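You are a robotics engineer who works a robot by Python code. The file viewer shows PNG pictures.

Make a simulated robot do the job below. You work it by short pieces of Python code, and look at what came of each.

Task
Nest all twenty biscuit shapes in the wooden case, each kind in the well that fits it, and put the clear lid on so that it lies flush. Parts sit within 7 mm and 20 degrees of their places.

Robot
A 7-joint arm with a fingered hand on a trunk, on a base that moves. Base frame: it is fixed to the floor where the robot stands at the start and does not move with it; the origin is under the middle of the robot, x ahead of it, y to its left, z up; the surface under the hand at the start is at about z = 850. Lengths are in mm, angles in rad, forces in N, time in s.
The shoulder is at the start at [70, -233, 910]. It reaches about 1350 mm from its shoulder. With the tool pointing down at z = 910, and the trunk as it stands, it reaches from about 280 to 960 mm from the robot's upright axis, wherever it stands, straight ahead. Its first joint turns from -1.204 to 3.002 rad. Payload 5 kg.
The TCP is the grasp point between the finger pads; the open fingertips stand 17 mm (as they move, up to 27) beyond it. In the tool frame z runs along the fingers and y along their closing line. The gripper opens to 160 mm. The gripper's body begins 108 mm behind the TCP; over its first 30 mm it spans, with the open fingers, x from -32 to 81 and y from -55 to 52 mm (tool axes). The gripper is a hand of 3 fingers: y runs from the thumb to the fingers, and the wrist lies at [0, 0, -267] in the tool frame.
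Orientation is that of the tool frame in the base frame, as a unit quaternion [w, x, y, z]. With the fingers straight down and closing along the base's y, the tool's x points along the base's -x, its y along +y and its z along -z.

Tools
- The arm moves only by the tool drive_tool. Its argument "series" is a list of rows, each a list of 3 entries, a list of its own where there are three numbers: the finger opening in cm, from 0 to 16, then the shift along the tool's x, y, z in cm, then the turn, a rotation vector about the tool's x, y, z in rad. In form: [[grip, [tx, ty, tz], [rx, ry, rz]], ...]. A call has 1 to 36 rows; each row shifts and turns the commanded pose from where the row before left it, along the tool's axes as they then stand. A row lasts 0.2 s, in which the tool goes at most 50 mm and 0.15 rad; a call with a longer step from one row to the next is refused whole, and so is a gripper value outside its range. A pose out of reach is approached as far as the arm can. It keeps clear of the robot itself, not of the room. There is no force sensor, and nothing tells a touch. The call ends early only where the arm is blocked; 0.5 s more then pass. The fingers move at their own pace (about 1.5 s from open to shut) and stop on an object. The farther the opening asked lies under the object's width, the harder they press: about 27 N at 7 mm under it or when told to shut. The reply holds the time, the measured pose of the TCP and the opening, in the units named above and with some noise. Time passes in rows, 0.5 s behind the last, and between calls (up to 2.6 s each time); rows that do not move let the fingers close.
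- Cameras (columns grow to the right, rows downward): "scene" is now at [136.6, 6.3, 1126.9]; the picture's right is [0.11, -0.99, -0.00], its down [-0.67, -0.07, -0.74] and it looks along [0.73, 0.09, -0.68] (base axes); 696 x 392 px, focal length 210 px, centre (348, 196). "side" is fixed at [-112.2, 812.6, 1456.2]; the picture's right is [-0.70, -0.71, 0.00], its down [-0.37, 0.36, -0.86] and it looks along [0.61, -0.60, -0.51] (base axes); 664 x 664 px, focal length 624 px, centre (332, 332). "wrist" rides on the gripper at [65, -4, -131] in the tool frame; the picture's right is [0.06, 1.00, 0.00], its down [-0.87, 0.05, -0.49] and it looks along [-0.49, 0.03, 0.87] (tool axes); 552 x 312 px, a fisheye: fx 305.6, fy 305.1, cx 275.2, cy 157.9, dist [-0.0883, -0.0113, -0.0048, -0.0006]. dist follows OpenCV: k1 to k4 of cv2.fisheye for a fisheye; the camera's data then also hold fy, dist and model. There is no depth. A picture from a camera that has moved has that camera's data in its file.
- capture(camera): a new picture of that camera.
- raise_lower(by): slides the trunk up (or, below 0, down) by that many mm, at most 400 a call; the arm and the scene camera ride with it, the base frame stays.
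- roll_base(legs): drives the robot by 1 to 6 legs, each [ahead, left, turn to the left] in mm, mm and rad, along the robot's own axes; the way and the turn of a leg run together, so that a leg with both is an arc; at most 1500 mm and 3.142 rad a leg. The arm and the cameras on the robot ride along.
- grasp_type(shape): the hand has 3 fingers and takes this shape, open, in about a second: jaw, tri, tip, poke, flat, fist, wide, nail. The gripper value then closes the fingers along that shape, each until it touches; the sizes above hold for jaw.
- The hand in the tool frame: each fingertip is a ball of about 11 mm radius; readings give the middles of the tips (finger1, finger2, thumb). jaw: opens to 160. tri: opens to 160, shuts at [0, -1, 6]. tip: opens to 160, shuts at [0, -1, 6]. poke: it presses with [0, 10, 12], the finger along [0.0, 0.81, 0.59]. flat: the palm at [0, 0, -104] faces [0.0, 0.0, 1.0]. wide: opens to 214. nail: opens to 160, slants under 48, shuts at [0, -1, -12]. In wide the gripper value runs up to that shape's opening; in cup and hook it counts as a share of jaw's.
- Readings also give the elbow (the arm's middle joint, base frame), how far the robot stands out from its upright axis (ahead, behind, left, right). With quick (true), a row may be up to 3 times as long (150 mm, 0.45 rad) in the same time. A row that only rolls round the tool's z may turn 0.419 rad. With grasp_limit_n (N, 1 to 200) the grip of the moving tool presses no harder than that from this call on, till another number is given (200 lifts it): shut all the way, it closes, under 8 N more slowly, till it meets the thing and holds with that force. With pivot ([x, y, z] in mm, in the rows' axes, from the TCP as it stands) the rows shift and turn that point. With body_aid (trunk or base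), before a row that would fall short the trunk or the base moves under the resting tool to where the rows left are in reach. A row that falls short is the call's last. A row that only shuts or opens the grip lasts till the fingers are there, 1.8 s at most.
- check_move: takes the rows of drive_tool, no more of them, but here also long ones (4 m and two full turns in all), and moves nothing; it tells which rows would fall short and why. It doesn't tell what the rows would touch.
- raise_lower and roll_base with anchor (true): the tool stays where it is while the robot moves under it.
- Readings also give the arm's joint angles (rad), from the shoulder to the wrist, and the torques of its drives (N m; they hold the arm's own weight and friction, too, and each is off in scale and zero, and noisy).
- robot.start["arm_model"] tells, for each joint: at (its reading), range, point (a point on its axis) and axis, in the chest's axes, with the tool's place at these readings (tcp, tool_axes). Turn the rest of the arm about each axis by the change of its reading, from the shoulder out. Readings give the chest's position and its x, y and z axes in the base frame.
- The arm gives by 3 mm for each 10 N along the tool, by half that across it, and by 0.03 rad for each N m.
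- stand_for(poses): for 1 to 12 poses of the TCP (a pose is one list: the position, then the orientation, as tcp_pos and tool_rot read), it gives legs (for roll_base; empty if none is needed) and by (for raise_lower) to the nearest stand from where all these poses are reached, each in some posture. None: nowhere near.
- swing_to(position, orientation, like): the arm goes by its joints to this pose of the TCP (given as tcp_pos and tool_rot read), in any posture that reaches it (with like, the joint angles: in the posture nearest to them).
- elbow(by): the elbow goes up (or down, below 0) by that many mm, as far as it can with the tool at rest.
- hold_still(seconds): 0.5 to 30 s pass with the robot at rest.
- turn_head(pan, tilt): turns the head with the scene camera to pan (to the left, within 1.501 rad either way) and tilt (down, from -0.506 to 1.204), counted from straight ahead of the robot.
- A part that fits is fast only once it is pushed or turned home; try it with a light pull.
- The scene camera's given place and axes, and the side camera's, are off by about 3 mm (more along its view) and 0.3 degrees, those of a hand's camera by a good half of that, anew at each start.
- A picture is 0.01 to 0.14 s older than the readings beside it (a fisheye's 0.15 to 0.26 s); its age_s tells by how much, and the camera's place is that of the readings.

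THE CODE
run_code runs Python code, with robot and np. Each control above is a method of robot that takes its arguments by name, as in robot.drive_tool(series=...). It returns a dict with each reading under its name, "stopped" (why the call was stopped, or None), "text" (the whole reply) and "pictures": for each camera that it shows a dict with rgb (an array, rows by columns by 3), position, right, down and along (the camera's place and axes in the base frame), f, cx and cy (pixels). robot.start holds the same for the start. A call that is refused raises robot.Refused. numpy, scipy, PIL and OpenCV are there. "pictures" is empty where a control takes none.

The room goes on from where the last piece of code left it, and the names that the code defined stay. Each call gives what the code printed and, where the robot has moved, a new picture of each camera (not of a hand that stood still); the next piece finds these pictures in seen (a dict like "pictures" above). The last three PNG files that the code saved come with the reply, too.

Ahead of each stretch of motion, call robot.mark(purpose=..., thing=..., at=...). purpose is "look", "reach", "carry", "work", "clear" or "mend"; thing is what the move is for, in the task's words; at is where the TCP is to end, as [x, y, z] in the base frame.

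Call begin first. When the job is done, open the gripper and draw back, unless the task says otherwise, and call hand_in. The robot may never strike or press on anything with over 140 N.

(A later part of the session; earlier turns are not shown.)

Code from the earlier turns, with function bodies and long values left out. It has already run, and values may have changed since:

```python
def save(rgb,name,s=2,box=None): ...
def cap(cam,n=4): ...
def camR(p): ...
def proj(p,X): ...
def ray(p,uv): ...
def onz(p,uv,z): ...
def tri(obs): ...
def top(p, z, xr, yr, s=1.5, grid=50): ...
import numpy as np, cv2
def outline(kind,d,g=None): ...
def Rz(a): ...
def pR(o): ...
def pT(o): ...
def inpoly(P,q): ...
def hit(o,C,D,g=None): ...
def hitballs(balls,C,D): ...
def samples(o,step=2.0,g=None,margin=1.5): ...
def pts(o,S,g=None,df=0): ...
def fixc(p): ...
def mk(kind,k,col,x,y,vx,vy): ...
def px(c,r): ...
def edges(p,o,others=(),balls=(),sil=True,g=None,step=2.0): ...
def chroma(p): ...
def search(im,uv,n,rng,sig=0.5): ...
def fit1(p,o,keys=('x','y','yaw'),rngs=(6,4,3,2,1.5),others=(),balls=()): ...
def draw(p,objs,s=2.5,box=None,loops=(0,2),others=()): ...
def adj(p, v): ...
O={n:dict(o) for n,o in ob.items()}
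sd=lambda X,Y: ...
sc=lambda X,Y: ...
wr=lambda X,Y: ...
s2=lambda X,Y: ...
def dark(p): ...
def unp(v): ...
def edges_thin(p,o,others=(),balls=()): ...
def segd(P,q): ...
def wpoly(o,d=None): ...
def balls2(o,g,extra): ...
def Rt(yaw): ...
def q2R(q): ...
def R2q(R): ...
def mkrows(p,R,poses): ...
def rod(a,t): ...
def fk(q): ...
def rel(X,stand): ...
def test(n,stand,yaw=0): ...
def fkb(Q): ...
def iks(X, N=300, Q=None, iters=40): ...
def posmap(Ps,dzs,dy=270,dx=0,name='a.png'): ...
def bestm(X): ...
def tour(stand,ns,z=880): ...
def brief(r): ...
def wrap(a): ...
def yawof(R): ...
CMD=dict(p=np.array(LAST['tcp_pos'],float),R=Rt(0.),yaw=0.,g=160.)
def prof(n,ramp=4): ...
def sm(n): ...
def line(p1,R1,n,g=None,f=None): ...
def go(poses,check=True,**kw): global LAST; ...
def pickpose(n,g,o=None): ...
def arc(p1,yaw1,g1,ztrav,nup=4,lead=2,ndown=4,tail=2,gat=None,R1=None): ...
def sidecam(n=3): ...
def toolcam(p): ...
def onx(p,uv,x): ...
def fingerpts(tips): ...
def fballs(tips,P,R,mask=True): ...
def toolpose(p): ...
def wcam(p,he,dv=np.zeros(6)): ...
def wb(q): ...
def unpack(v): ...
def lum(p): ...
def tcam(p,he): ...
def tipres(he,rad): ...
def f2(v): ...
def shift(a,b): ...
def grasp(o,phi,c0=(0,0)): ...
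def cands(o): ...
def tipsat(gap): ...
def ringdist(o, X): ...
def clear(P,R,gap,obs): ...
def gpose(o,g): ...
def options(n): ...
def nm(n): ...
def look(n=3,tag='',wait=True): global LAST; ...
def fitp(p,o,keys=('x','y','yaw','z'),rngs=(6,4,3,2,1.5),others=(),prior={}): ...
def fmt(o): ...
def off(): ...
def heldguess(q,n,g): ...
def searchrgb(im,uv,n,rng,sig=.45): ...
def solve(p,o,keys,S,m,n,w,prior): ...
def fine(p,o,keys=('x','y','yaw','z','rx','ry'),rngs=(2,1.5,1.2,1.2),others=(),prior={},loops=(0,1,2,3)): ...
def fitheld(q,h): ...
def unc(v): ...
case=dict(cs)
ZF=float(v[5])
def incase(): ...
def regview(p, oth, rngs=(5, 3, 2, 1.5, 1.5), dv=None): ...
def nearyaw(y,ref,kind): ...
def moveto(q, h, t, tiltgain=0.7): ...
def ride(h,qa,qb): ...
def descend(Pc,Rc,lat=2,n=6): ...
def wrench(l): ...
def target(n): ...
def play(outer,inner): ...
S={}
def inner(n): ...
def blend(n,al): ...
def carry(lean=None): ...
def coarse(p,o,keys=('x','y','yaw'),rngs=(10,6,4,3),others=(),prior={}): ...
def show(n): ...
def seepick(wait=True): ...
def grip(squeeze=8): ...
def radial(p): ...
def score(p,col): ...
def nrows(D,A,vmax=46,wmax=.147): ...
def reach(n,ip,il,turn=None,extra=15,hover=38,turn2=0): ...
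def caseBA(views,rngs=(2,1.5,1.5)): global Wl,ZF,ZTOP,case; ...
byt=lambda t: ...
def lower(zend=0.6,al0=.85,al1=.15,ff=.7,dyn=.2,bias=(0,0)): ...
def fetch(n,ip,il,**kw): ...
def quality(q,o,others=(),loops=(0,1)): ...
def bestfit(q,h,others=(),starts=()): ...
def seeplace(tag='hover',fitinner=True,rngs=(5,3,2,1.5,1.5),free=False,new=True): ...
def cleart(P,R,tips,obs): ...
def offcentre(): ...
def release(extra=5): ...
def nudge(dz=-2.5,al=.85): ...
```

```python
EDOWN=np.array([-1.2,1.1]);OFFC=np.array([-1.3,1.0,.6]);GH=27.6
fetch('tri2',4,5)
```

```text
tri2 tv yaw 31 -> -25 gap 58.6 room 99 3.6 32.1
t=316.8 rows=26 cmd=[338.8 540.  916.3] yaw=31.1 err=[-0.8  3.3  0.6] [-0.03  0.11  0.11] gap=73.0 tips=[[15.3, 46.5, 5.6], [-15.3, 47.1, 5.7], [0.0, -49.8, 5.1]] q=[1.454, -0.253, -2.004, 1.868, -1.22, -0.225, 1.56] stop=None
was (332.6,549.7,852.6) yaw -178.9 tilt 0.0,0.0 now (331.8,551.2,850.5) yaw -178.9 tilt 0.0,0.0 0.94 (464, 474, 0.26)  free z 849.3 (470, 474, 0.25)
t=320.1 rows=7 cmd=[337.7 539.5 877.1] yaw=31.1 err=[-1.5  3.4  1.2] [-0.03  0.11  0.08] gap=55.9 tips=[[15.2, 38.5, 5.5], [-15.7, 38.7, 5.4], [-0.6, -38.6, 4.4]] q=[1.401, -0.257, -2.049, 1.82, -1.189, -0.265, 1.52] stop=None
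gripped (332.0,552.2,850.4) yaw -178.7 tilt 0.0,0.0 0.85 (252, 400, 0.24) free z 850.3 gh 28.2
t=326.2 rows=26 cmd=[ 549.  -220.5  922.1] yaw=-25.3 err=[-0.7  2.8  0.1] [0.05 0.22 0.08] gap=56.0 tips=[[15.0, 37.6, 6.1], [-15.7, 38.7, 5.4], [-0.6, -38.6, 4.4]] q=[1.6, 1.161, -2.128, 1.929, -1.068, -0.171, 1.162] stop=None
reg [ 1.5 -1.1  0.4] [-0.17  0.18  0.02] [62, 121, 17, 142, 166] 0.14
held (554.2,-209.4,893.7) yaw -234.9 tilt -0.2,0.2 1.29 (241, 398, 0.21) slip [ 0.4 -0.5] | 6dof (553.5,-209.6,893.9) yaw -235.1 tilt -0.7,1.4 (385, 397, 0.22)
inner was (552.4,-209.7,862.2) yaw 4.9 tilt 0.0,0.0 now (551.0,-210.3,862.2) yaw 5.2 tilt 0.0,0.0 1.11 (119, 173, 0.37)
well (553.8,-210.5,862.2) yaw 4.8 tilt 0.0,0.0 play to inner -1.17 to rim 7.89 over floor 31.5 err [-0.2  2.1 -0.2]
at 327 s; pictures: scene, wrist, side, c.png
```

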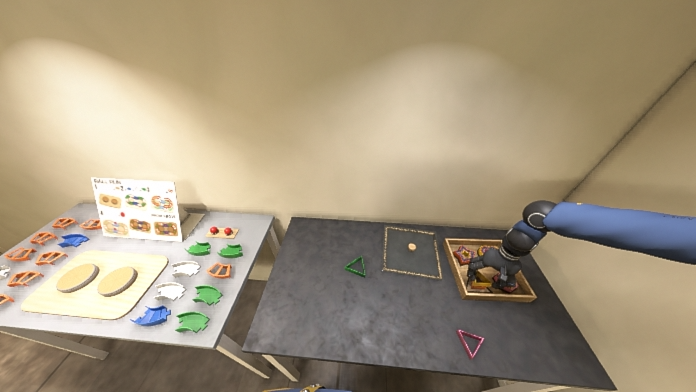

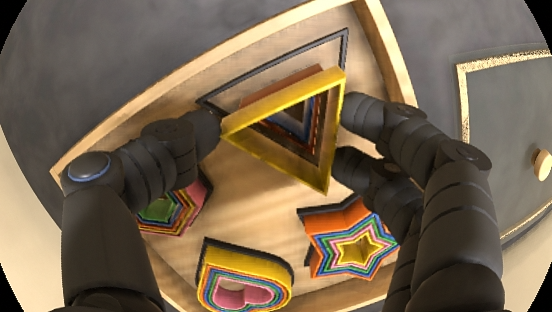

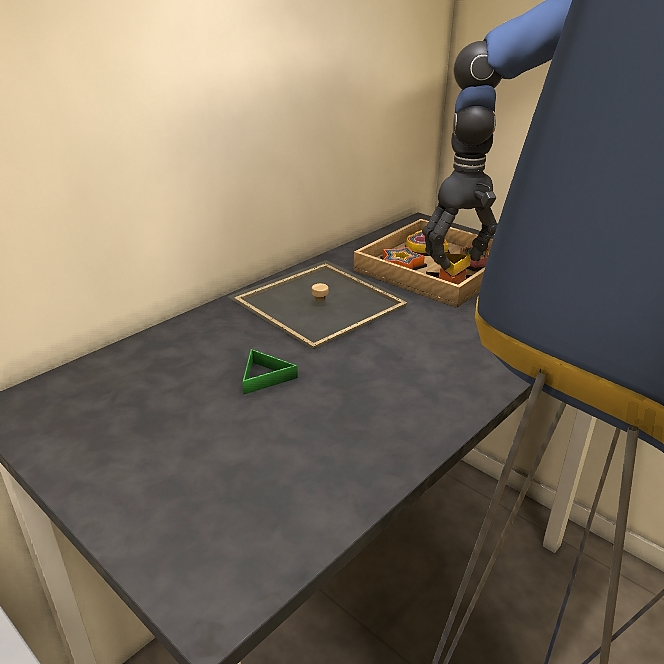

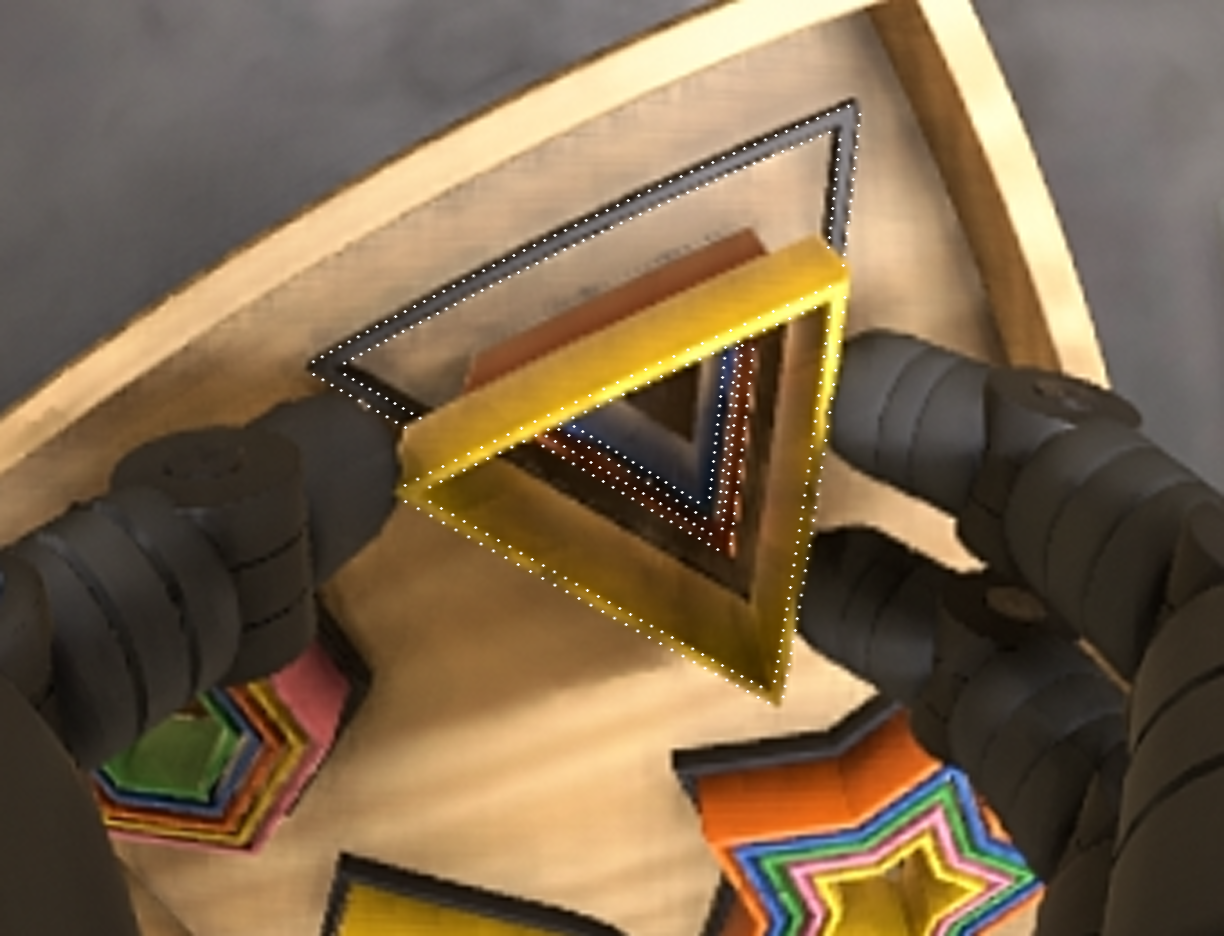

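```python
O['tri1'].update(x=551.7,y=-210.0)
lower(ff=.4,zend=.5)
if S['ok']: release(6)
```

```text
entry corr [-1.7 -0.1] final [ -0.2  -0.4 -31. ] [-0.  -0.  -0.3] finger room 3.4
t=329.1 rows=11 cmd=[ 548.8 -220.9  891.2] yaw=-25.5 err=[-0.9  3.1  1.1] [0.05 0.22 0.35] gap=56.0 tips=[[15.0, 37.6, 6.1], [-15.7, 38.7, 5.4], [-0.6, -38.6, 4.4]] q=[1.548, 1.141, -2.129, 1.894, -1.023, -0.188, 1.143] stop=None
reg [ 1.5 -0.9 -0.3] [-0.16  0.13  0.01] [66, 123, 31, 140, 142] 0.15
held (554.4,-209.6,864.4) yaw -234.8 tilt -0.1,0.2 1.34 (250, 397, 0.19) slip [-0.  0.] | 6dof (553.5,-208.8,866.0) yaw -234.4 tilt 1.8,0.9 (363, 395, 0.19)
inner was (551.7,-210.0,862.2) yaw 5.2 tilt 0.0,0.0 now (551.9,-210.1,862.2) yaw 5.0 tilt 0.0,0.0 1.26 (155, 167, 0.29)
well (553.8,-210.5,862.2) yaw 4.8 tilt 0.0,0.0 play to inner -0.37 to rim 8.05 over floor 2.1 err [0.2 2.1 1.4]
down ok True lag [-0.1  0.5  1.1]
t=330.7 rows=1 cmd=[ 548.8 -220.9  891.2] yaw=-25.5 err=[-1.6  3.3  1. ] [ 0.05  0.22 -0.24] gap=63.8 tips=[[14.8, 43.1, 5.7], [-14.4, 42.7, 6.2], [-0.6, -44.1, 5.4]] q=[1.546, 1.141, -2.128, 1.894, -1.023, -0.187, 1.152] stop=None
reg [ 1.6 -1.   0.8] [-0.05  0.16  0.01] [66, 121, 36, 201, 133] 0.15
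released (553.3,-209.3,862.2) yaw -235.2 tilt 0.0,0.0 1.2 (302, 371, 0.38) | 6dof (553.5,-209.3,861.0) yaw -235.2 tilt 0.9,0.7 (320, 325, 0.18)
at 331 s; pictures: scene, wrist, side, c.png, b.png
```

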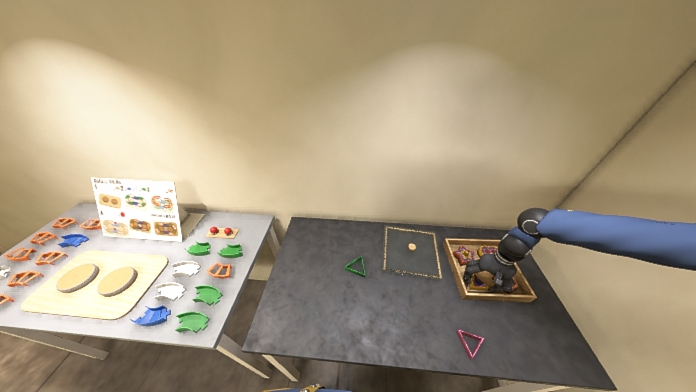

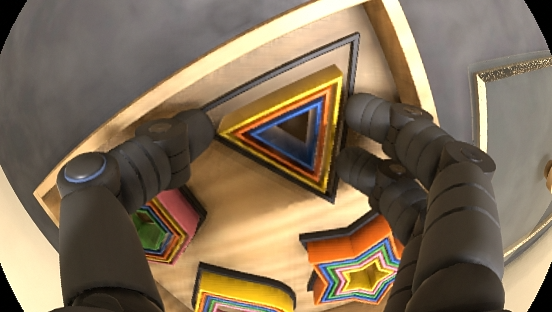

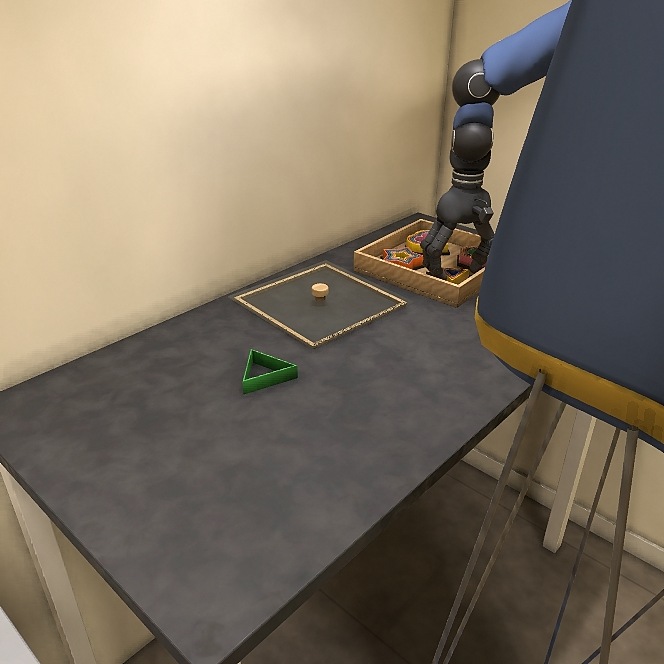

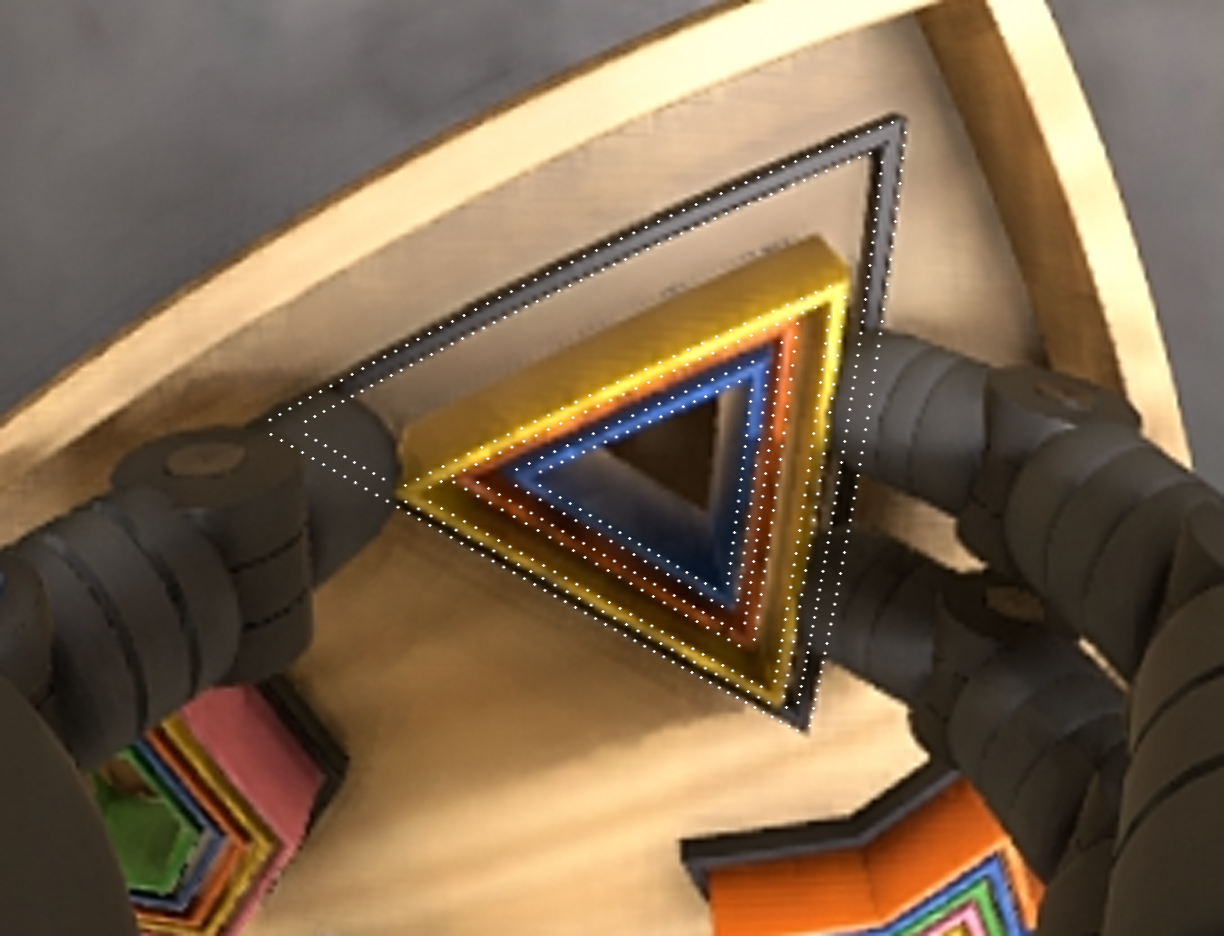

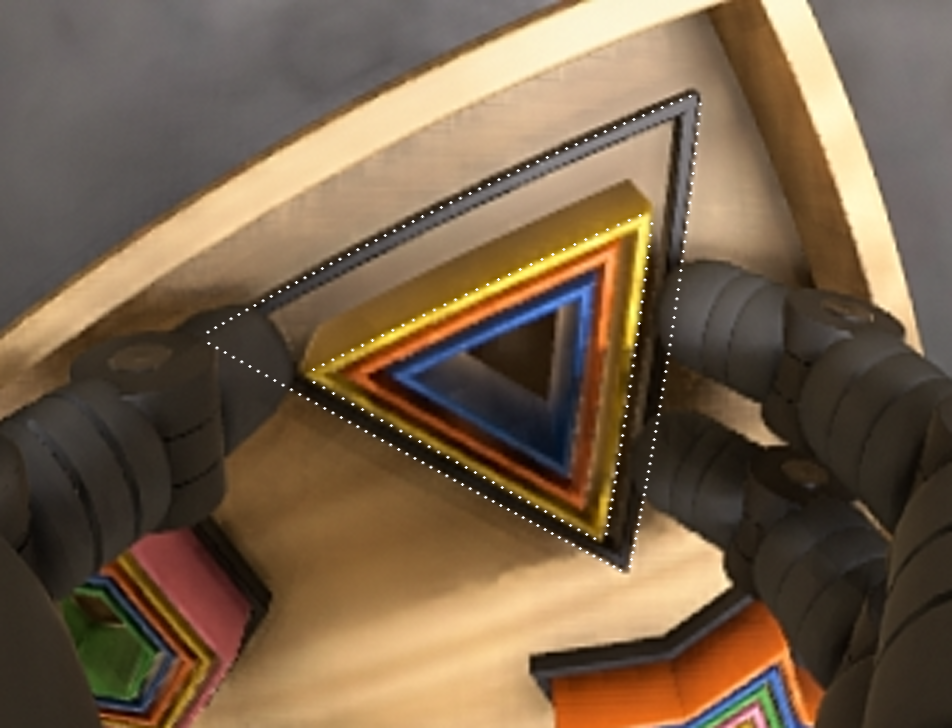

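```python
EDOWN=np.array([-.8,1.5]);OFFC=np.array([-1.0,1.3,.4]);GH=28.
fetch('tri3',3,5)
```

```text
tri3 tv yaw 18 -> -25 gap 70.6 room 99 2.7 29.4
t=333.8 rows=14 cmd=[ 344.8 -137.4  916.7] yaw=17.8 err=[-0.3  2.7  0.5] [-0.02  0.11 -0.11] gap=85.0 tips=[[15.5, 53.4, 5.6], [-15.2, 53.3, 5.6], [0.3, -55.2, 5.6]] q=[1.452, 1.274, -2.133, 2.344, -1.082, -0.485, 0.651] stop=None
was (340.0,-124.8,852.6) yaw -72.2 tilt 0.0,0.0 now (338.9,-125.0,850.7) yaw -72.1 tilt 0.0,0.0 0.71 (575, 584, 0.29)  free z 849.8 (580, 584, 0.26)
t=337.2 rows=7 cmd=[ 343.3 -139.2  877.1] yaw=17.9 err=[-1.   3.8  1.6] [-0.02  0.11 -0.3 ] gap=67.2 tips=[[15.0, 43.4, 5.8], [-15.3, 45.0, 5.8], [0.0, -45.2, 4.2]] q=[1.382, 1.253, -2.147, 2.29, -0.997, -0.522, 0.592] stop=None
gripped (338.7,-125.3,850.7) yaw -71.4 tilt 0.0,0.0 0.76 (267, 515, 0.23) free z 850.7 gh 27.8
t=340.5 rows=14 cmd=[ 549.2 -220.8  922. ] yaw=-25.9 err=[-1.   3.7  0.2] [ 0.11 -0.03  0.2 ] gap=66.9 tips=[[15.0, 43.4, 5.8], [-15.3, 45.0, 5.8], [0.9, -44.9, 4.2]] q=[1.508, 1.18, -2.002, 1.922, -1.115, -0.188, 1.15] stop=None
reg [ 1.7 -1.2 -0.2] [-0.33  0.08  0.06] [61, 121, 21, 168, 163] 0.19
held (557.0,-207.9,893.8) yaw -114.2 tilt -0.2,0.0 1.23 (308, 509, 0.18) slip [1.7 0.8] | 6dof (556.5,-208.0,893.7) yaw -114.3 tilt -0.2,1.0 (477, 507, 0.21)
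inner was (553.3,-209.3,862.2) yaw -235.2 tilt 0.0,0.0 now (553.0,-209.2,862.2) yaw -234.9 tilt 0.0,0.0 0.85 (265, 281, 0.36)
well (553.8,-210.5,862.2) yaw 4.8 tilt 0.0,0.0 play to inner -2.33 to rim 0.86 over floor 31.6 err [ 1.   2.3 -0.3]
at 341 s; pictures: scene, wrist, side, c.png
```

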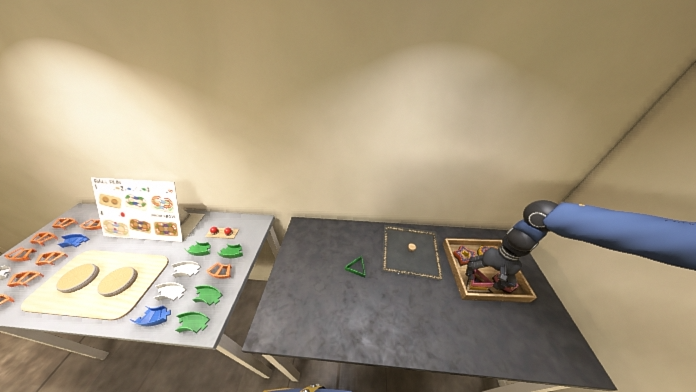

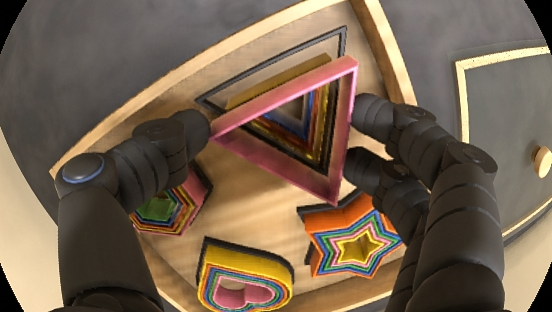

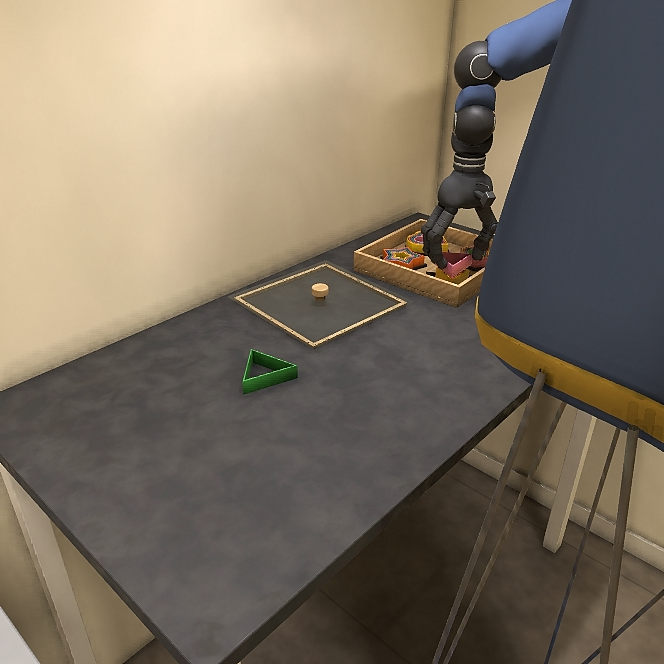

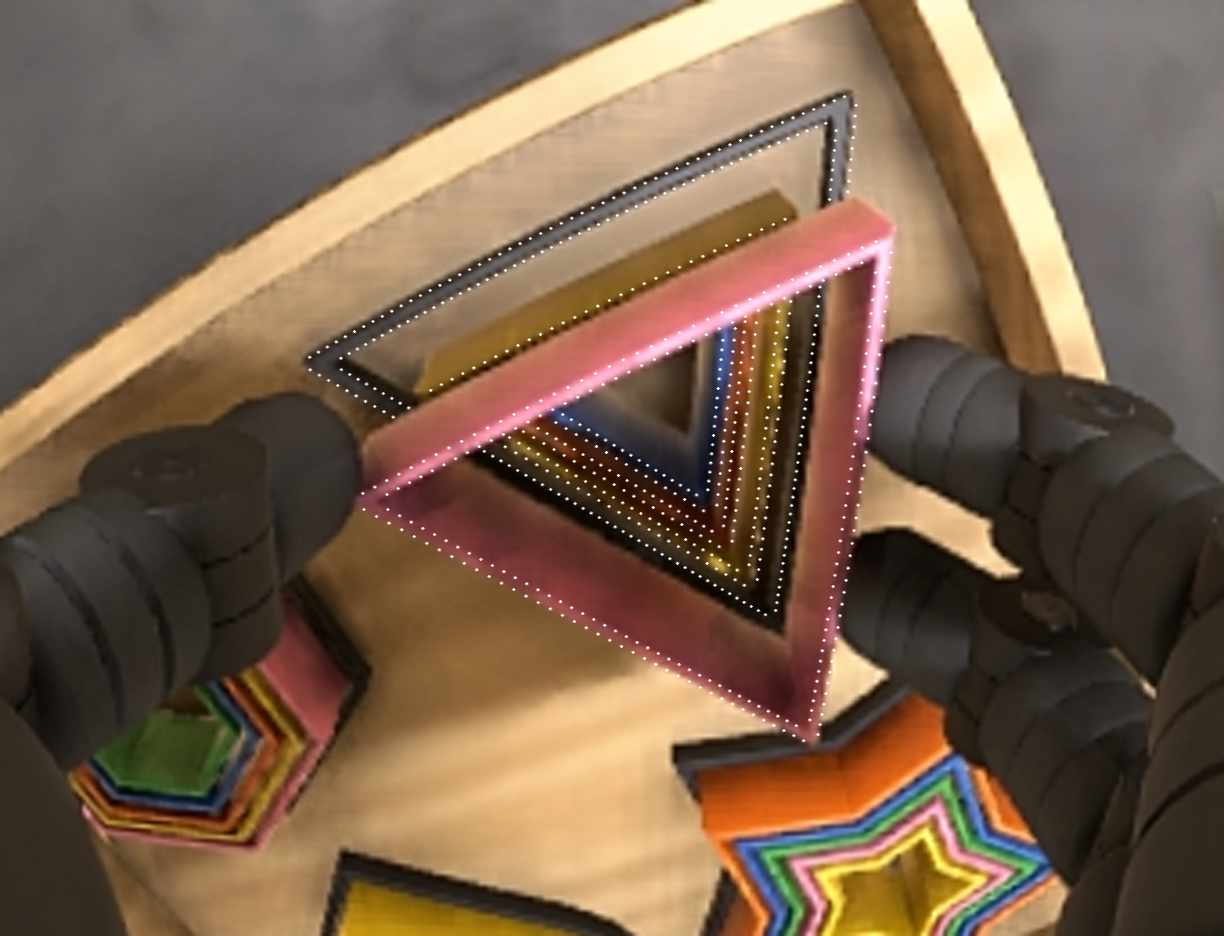

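```python
nudge()
```

```text
nudge [-4.  -1.2 -2.5]
t=341.8 rows=3 cmd=[ 545.2 -222.   919.5] yaw=-26.5 err=[-1.3  4.7 -0.1] [ 0.28  0.17 -0.28] gap=66.9 tips=[[15.0, 43.4, 5.8], [-15.3, 45.0, 5.8], [0.9, -44.9, 4.2]] q=[1.501, 1.187, -2.0, 1.925, -1.112, -0.192, 1.166] stop=None
reg [ 1.8 -1.   0.2] [-0.24  0.2   0.07] [63, 122, 24, 128, 127] 0.15
held (552.7,-208.7,892.2) yaw -115.3 tilt 0.1,0.2 1.23 (308, 510, 0.18) slip [-0. -0.] | 6dof (552.1,-208.9,892.2) yaw -115.4 tilt -0.2,1.3 (485, 508, 0.17)
inner was (553.0,-209.2,862.2) yaw -234.9 tilt 0.0,0.0 now (552.8,-209.1,862.2) yaw -235.5 tilt 0.0,0.0 0.74 (216, 245, 0.32)
well (553.8,-210.5,862.2) yaw 4.8 tilt 0.0,0.0 play to inner 1.74 to rim 4.06 over floor 29.9 err [0.6 2.7 0.5]
at 342 s; pictures: scene, wrist, side, c.png
```

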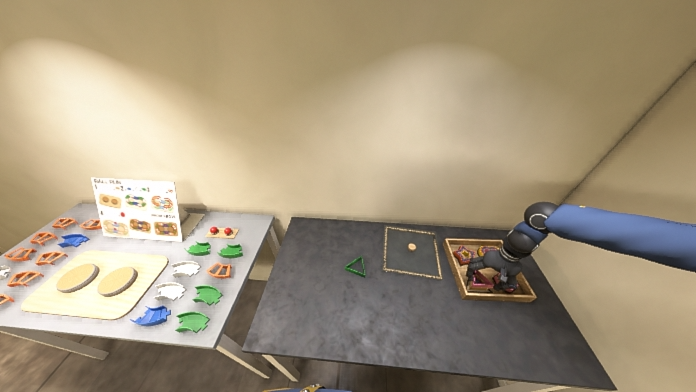

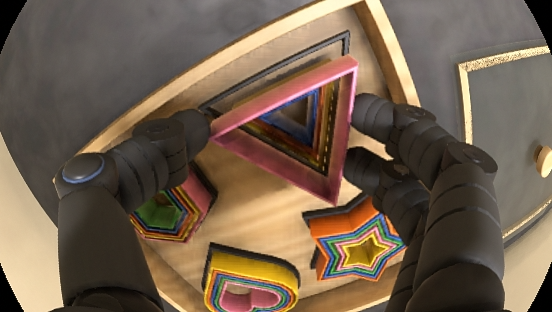

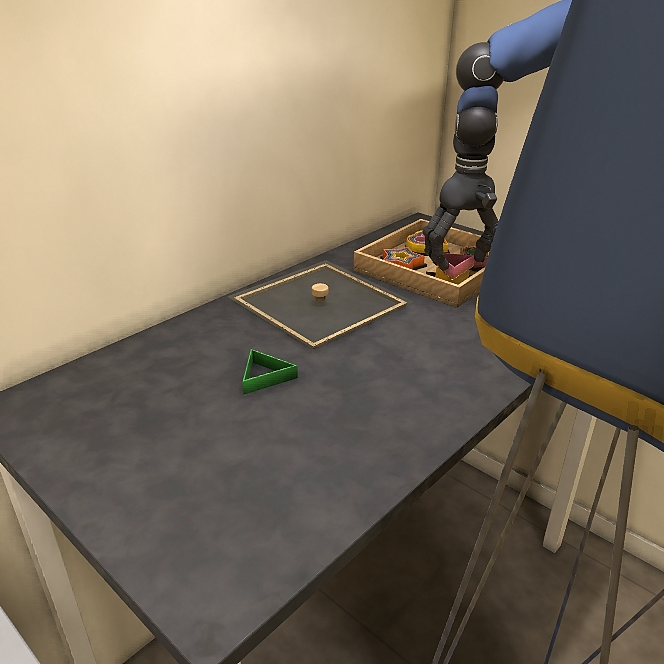

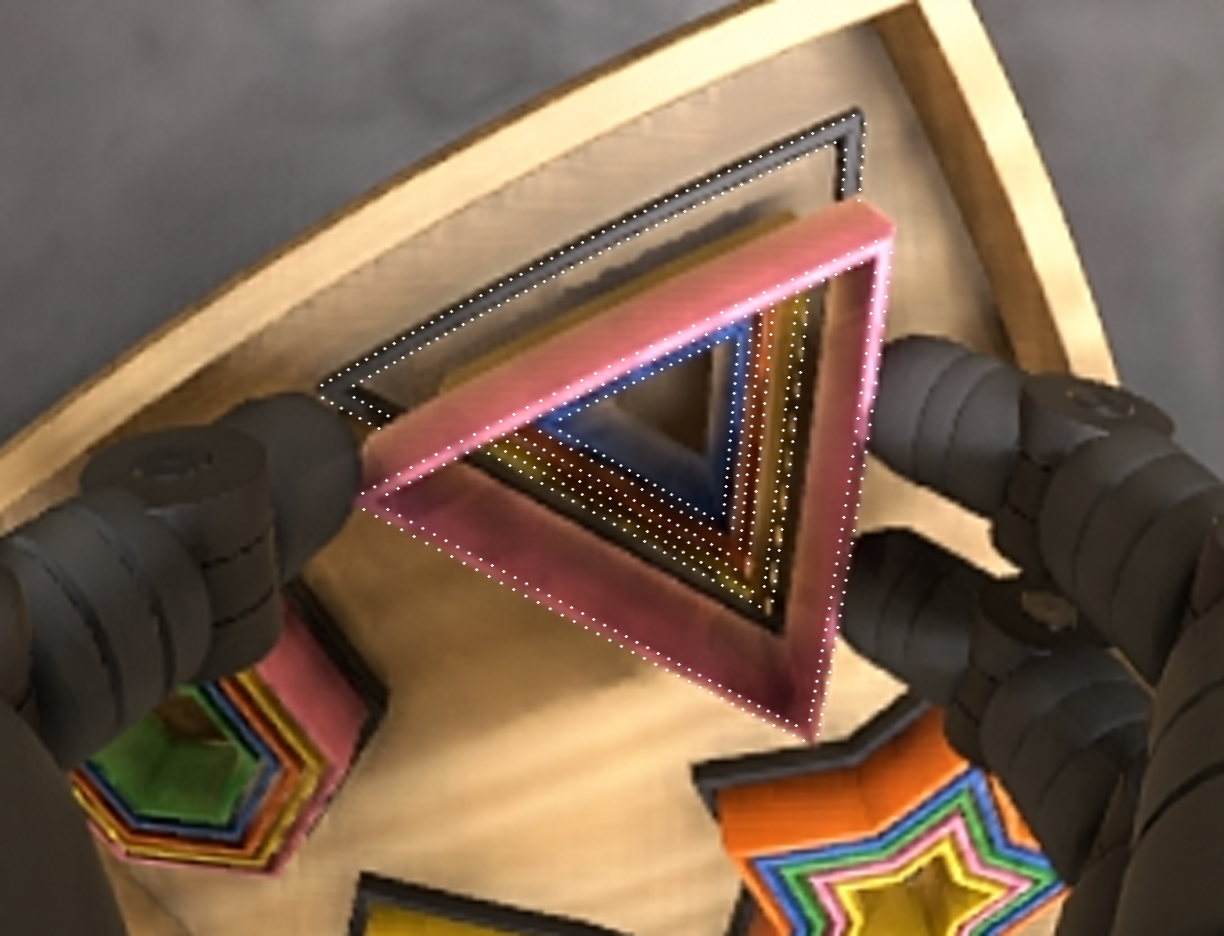

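```python
q,h=S['q'],S['h'];tf=blend('tri3',0.1);tf['z']=ZF+.8
Pf,Rf,P2,R2=moveto(q,h,tf,0.)
print([round(clear(P2,R2,S['g']['gap']+e,[case]),1) for e in (-3,0,3,5)],(Pf-CMD['p']).round(1),offcentre())
```

```text
[np.float64(3.3), np.float64(2.7), np.float64(2.2), np.float64(1.8)] [  1.1  -1.6 -29.1] 0.3000000000000025
at 342 s; pictures: none, as the robot has not moved
```

```python
lower(ff=.2,zend=.7,al1=.1)
```

```text
entry corr [ 0.6 -0.1] final [  1.4  -1.2 -29.2] [ 0.  -0.   0.1] finger room 2.1
t=344.7 rows=11 cmd=[ 546.6 -223.2  890.3] yaw=-26.4 err=[-1.5  3.6  0.9] [ 0.28  0.17 -0.38] gap=66.9 tips=[[15.0, 43.4, 5.8], [-15.3, 45.0, 5.8], [0.9, -44.9, 4.2]] q=[1.457, 1.166, -2.012, 1.888, -1.059, -0.206, 1.143] stop=None
reg [ 1.2 -0.8 -0.4] [-0.18  0.14  0.11] [64, 121, 40, 131, 109] 0.15
held (553.5,-209.7,863.6) yaw -115.2 tilt 0.1,0.2 1.3 (320, 510, 0.2) slip [0.  0.1] | 6dof (552.9,-209.2,864.4) yaw -114.9 tilt 1.6,0.8 (452, 505, 0.17)
inner was (552.8,-209.1,862.2) yaw -235.5 tilt 0.0,0.0 now (552.9,-208.6,862.2) yaw -235.1 tilt 0.0,0.0 1.15 (250, 287, 0.23)
well (553.8,-210.5,862.2) yaw 4.8 tilt 0.0,0.0 play to inner 1.46 to rim 4.66 over floor 1.4 err [-0.1  2.9  1.2]
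down ok True lag [-0.4 -1.1  1. ]
at 345 s; pictures: scene, wrist, side, c.png
```

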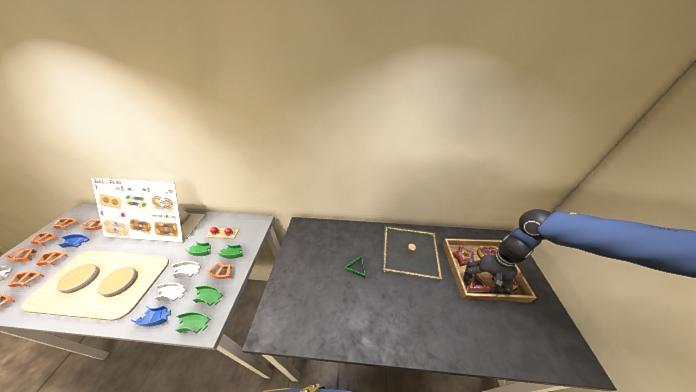

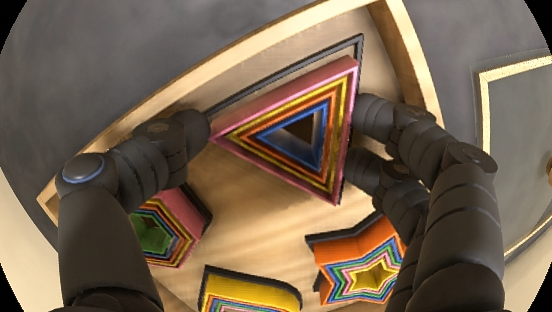

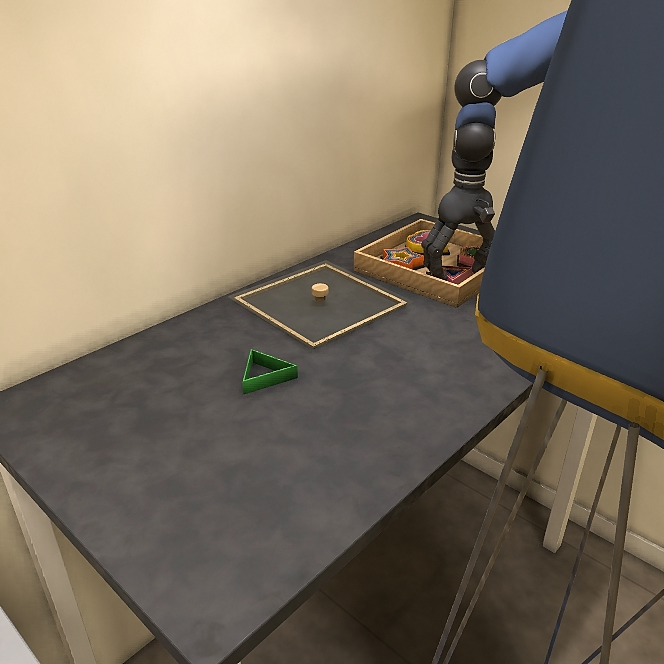

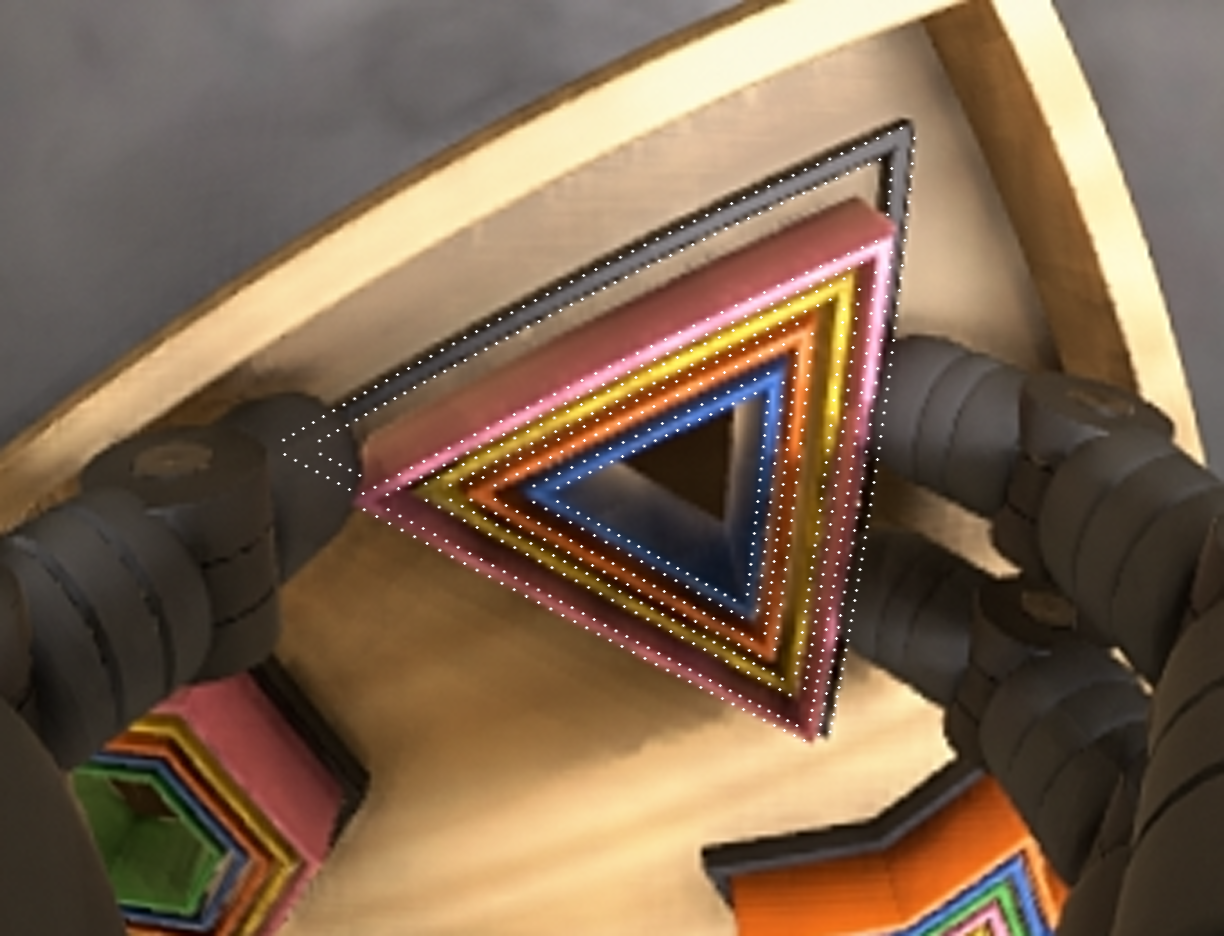

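```python
release(5)
GH=28.5
pk,pl=options('tri4')
for a in pk: print(a[0],round(np.degrees(a[2])),round(a[1]['gap'],1),round(a[3],1))
for a in pl: print(a[0],round(np.degrees(a[2])),round(a[1]['gap'],1),round(a[3],1),round(a[4],1))
```

```text
t=346.4 rows=1 cmd=[ 546.6 -223.2  890.3] yaw=-26.4 err=[-1.7  3.4  0.5] [ 0.28  0.17 -0.38] gap=75.1 tips=[[15.2, 48.1, 6.0], [-14.9, 48.0, 5.9], [-0.1, -49.1, 5.3]] q=[1.457, 1.166, -2.012, 1.887, -1.059, -0.206, 1.143] stop=None
reg [ 1.2 -0.3  0.2] [-0.22  0.17  0.09] [68, 120, 44, 142, 109] 0.15
released (552.7,-209.3,862.2) yaw -114.9 tilt 0.0,0.0 1.13 (287, 431, 0.16) | 6dof (552.8,-210.8,861.1) yaw -116.1 tilt -3.7,0.4 (375, 415, 0.16)
v -106 67.0 99
v 14 67.0 99
v 134 67.0 99
tv 74 82.6 99
tv -166 82.6 99
tv -46 82.6 99
v -85 67.0 -8.9 18.3
v 35 67.0 -8.5 35.6
v 155 67.0 -6.4 18.4
tv 95 82.6 -10.1 14.6
tv -145 82.6 -10.2 27.2
tv -25 82.6 1.6 27.4
at 346 s; pictures: scene, wrist, side, b.png
```

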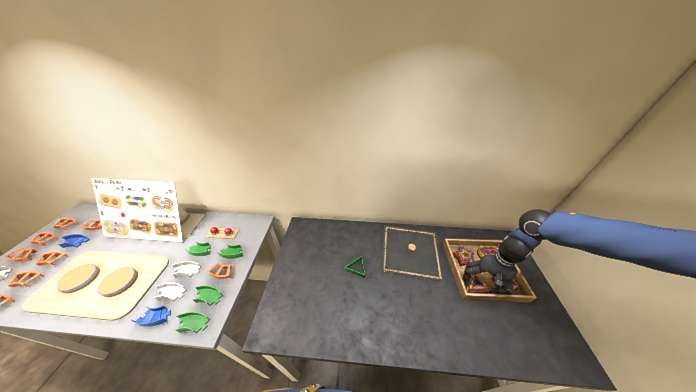

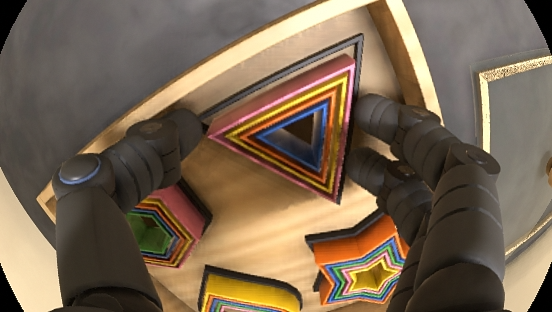

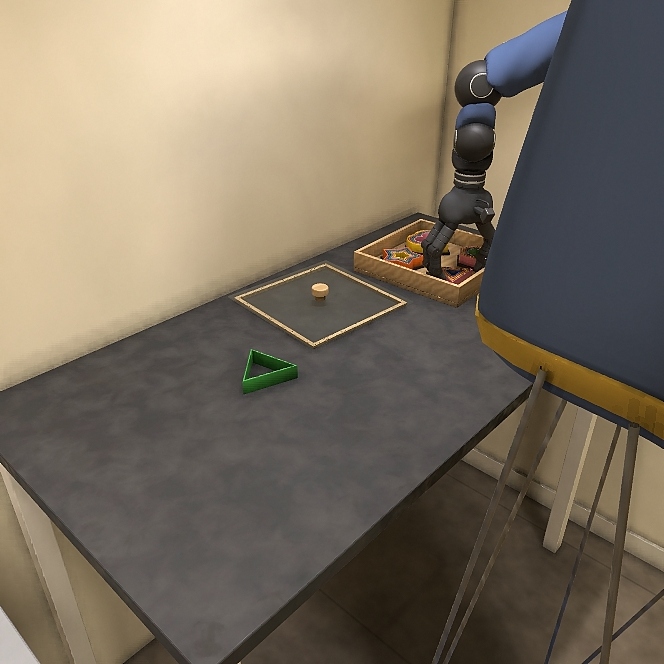

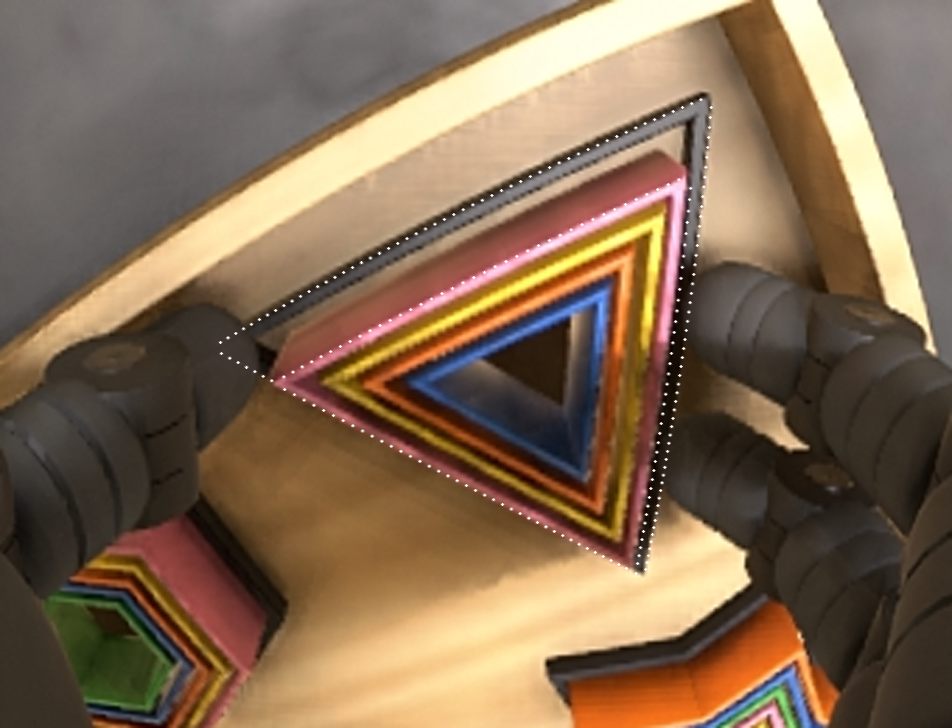

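```python
EDOWN=np.array([-.3,2.0]);OFFC=np.array([-.5,1.7,.2]);GH=28.5
fetch('tri4',5,5,turn=0)
```

```text
tri4 tv yaw -46 -> -25 gap 82.6 room 99 1.6 27.4
t=351.3 rows=19 cmd=[562.2 275.2 917.2] yaw=-46.4 err=[0.3 2.4 0.3] [-0.02  0.26  0.22] gap=96.1 tips=[[15.1, 59.9, 6.5], [-14.5, 59.3, 5.8], [0.0, -59.6, 5.2]] q=[1.45, 0.34, -1.934, 1.885, -1.22, -0.23, 2.33] stop=None
was (570.9,286.1,852.6) yaw -16.4 tilt 0.0,0.0 now (573.1,286.9,850.9) yaw -16.2 tilt 0.0,0.0 0.8 (670, 683, 0.27)  free z 850.2 (673, 683, 0.25)
t=354.6 rows=7 cmd=[563.5 274.7 878.8] yaw=-46.2 err=[-1.1  4.1  0.9] [-0.02  0.26 -0.01] gap=78.8 tips=[[15.0, 49.7, 6.2], [-14.9, 50.1, 6.1], [0.3, -51.9, 3.7]] q=[1.41, 0.332, -1.962, 1.836, -1.18, -0.26, 2.29] stop=None
gripped (572.2,287.0,850.9) yaw -16.2 tilt 0.0,0.0 0.78 (388, 614, 0.25) free z 850.8 gh 29.0
t=359.4 rows=19 cmd=[ 547.6 -223.5  923.3] yaw=-25.0 err=[-1.9  4.3  1.1] [ 0.16  0.2  -0.09] gap=78.2 tips=[[14.7, 48.8, 5.9], [-14.9, 48.8, 5.8], [0.3, -51.9, 3.7]] q=[1.573, 1.173, -2.094, 1.927, -1.077, -0.175, 1.147] stop=None
reg [ 1.3 -1.2 -0.4] [-0.21  0.22  0.02] [56, 150, 25, 117, 158] 0.16
held (553.1,-208.3,894.6) yaw 5.1 tilt 0.1,0.2 1.12 (307, 608, 0.3) slip [ 0.1 -0.2] | 6dof (553.2,-208.3,894.3) yaw 4.9 tilt 0.1,0.1 (514, 608, 0.29)
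inner was (552.7,-209.3,862.2) yaw -114.9 tilt 0.0,0.0 now (552.1,-209.6,862.2) yaw -114.7 tilt 0.0,0.0 1.0 (262, 303, 0.31)
well (553.8,-210.5,862.2) yaw 4.8 tilt 0.0,0.0 play to inner 0.92 to rim -0.66 over floor 32.4 err [-0.5  3.2  0.3]
at 360 s; pictures: scene, wrist, side, c.png
```

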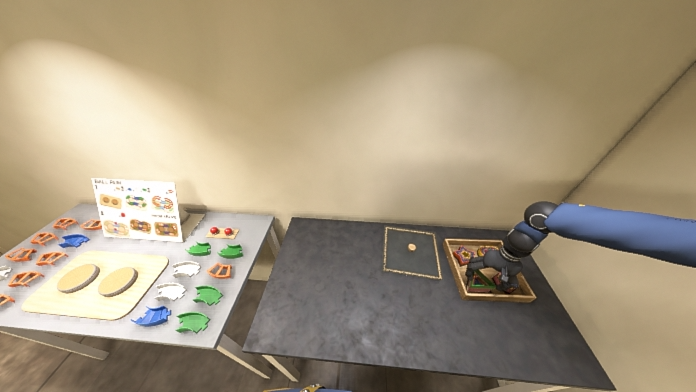

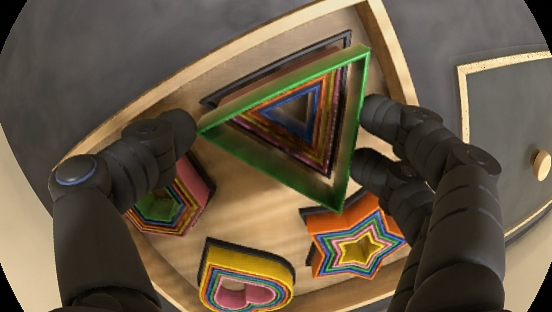

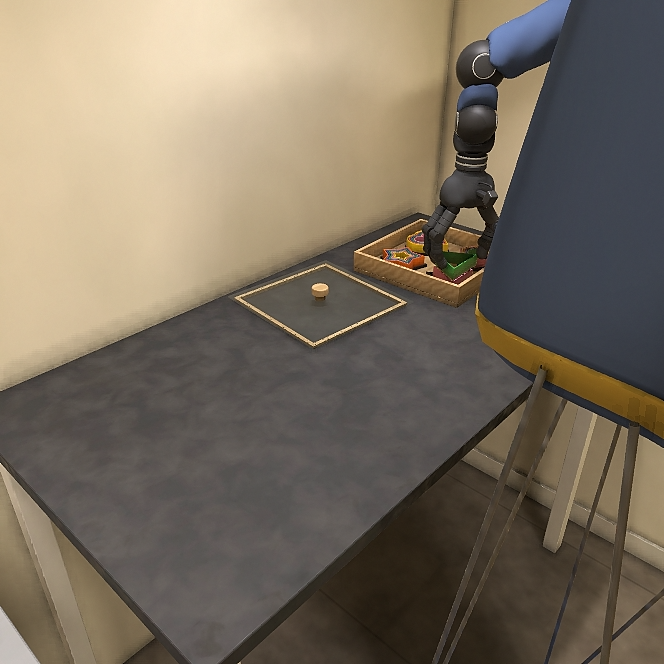

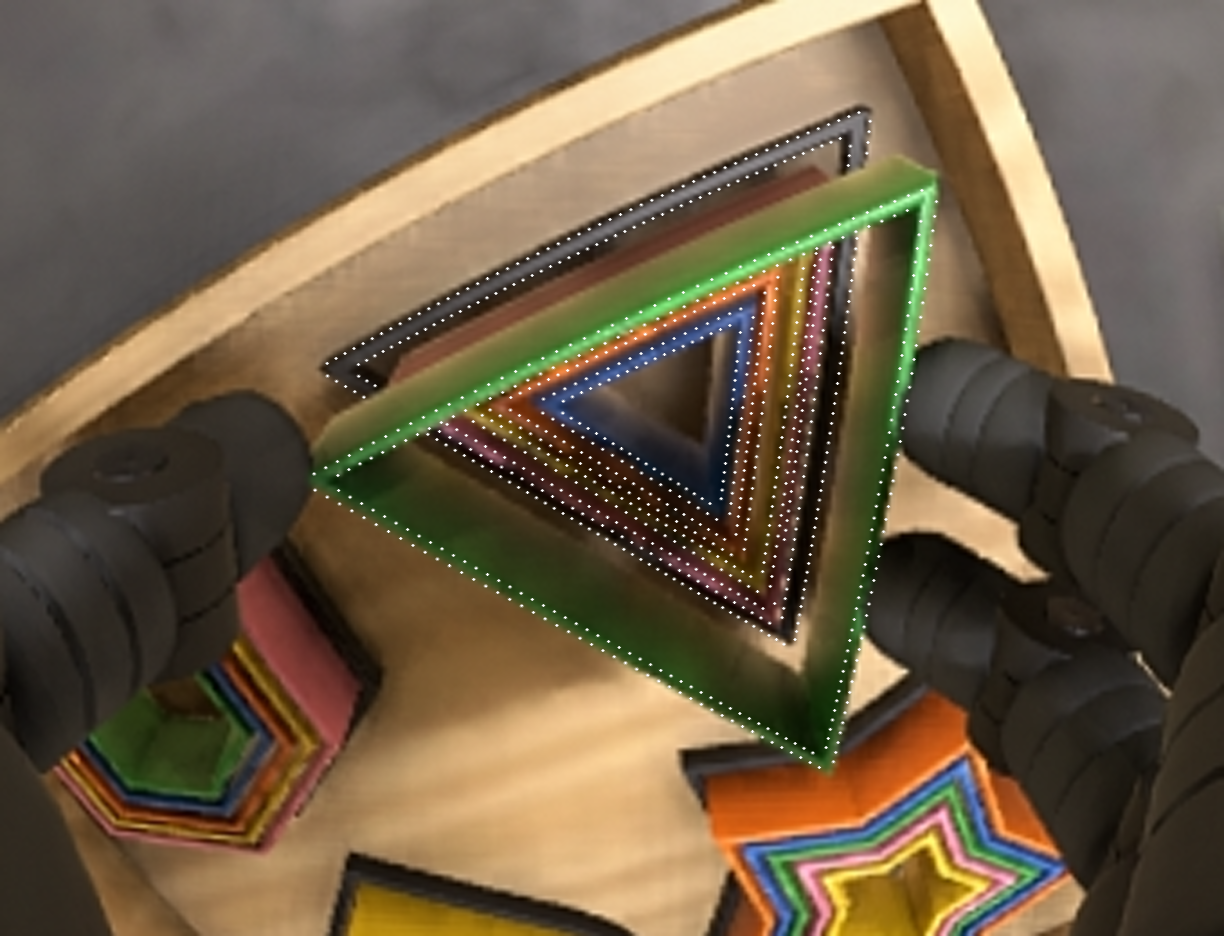

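```python
O['tri3'].update(x=552.4,y=-209.4)
EDOWN=np.array([-.3,2.7])
lower(ff=.3,zend=8.5,al0=.8,al1=0.)
```

```text
entry corr [-0.6 -1.1] final [  0.4  -1.9 -23.9] [-0.   0.  -0.3] finger room 2.8
t=362.3 rows=11 cmd=[ 548.  -225.4  899.4] yaw=-25.2 err=[-2.   3.6  0.3] [0.16 0.2  0.16] gap=78.2 tips=[[14.7, 48.8, 5.9], [-14.9, 48.8, 5.8], [0.3, -51.9, 3.7]] q=[1.532, 1.159, -2.096, 1.895, -1.04, -0.187, 1.127] stop=None
reg [ 1.2 -1.1 -0.1] [-0.15  0.11  0.03] [71, 154, 46, 83, 117] 0.19
held (553.5,-210.6,871.2) yaw 5.1 tilt 0.2,0.1 1.21 (327, 608, 0.28) slip [-0.  -0.1] | 6dof (553.3,-210.2,871.4) yaw 5.5 tilt 2.0,0.4 (543, 609, 0.25)
inner was (552.4,-209.4,862.2) yaw -114.7 tilt 0.0,0.0 now (551.9,-210.0,862.2) yaw -114.9 tilt 0.0,0.0 1.11 (207, 232, 0.3)
well (553.8,-210.5,862.2) yaw 4.8 tilt 0.0,0.0 play to inner 0.69 to rim 0.6 over floor 8.9 err [-0.5  2.8  0.7]
down ok True lag [-0.2 -0.7 -0.8]
at 363 s; pictures: scene, wrist, side, c.png
```

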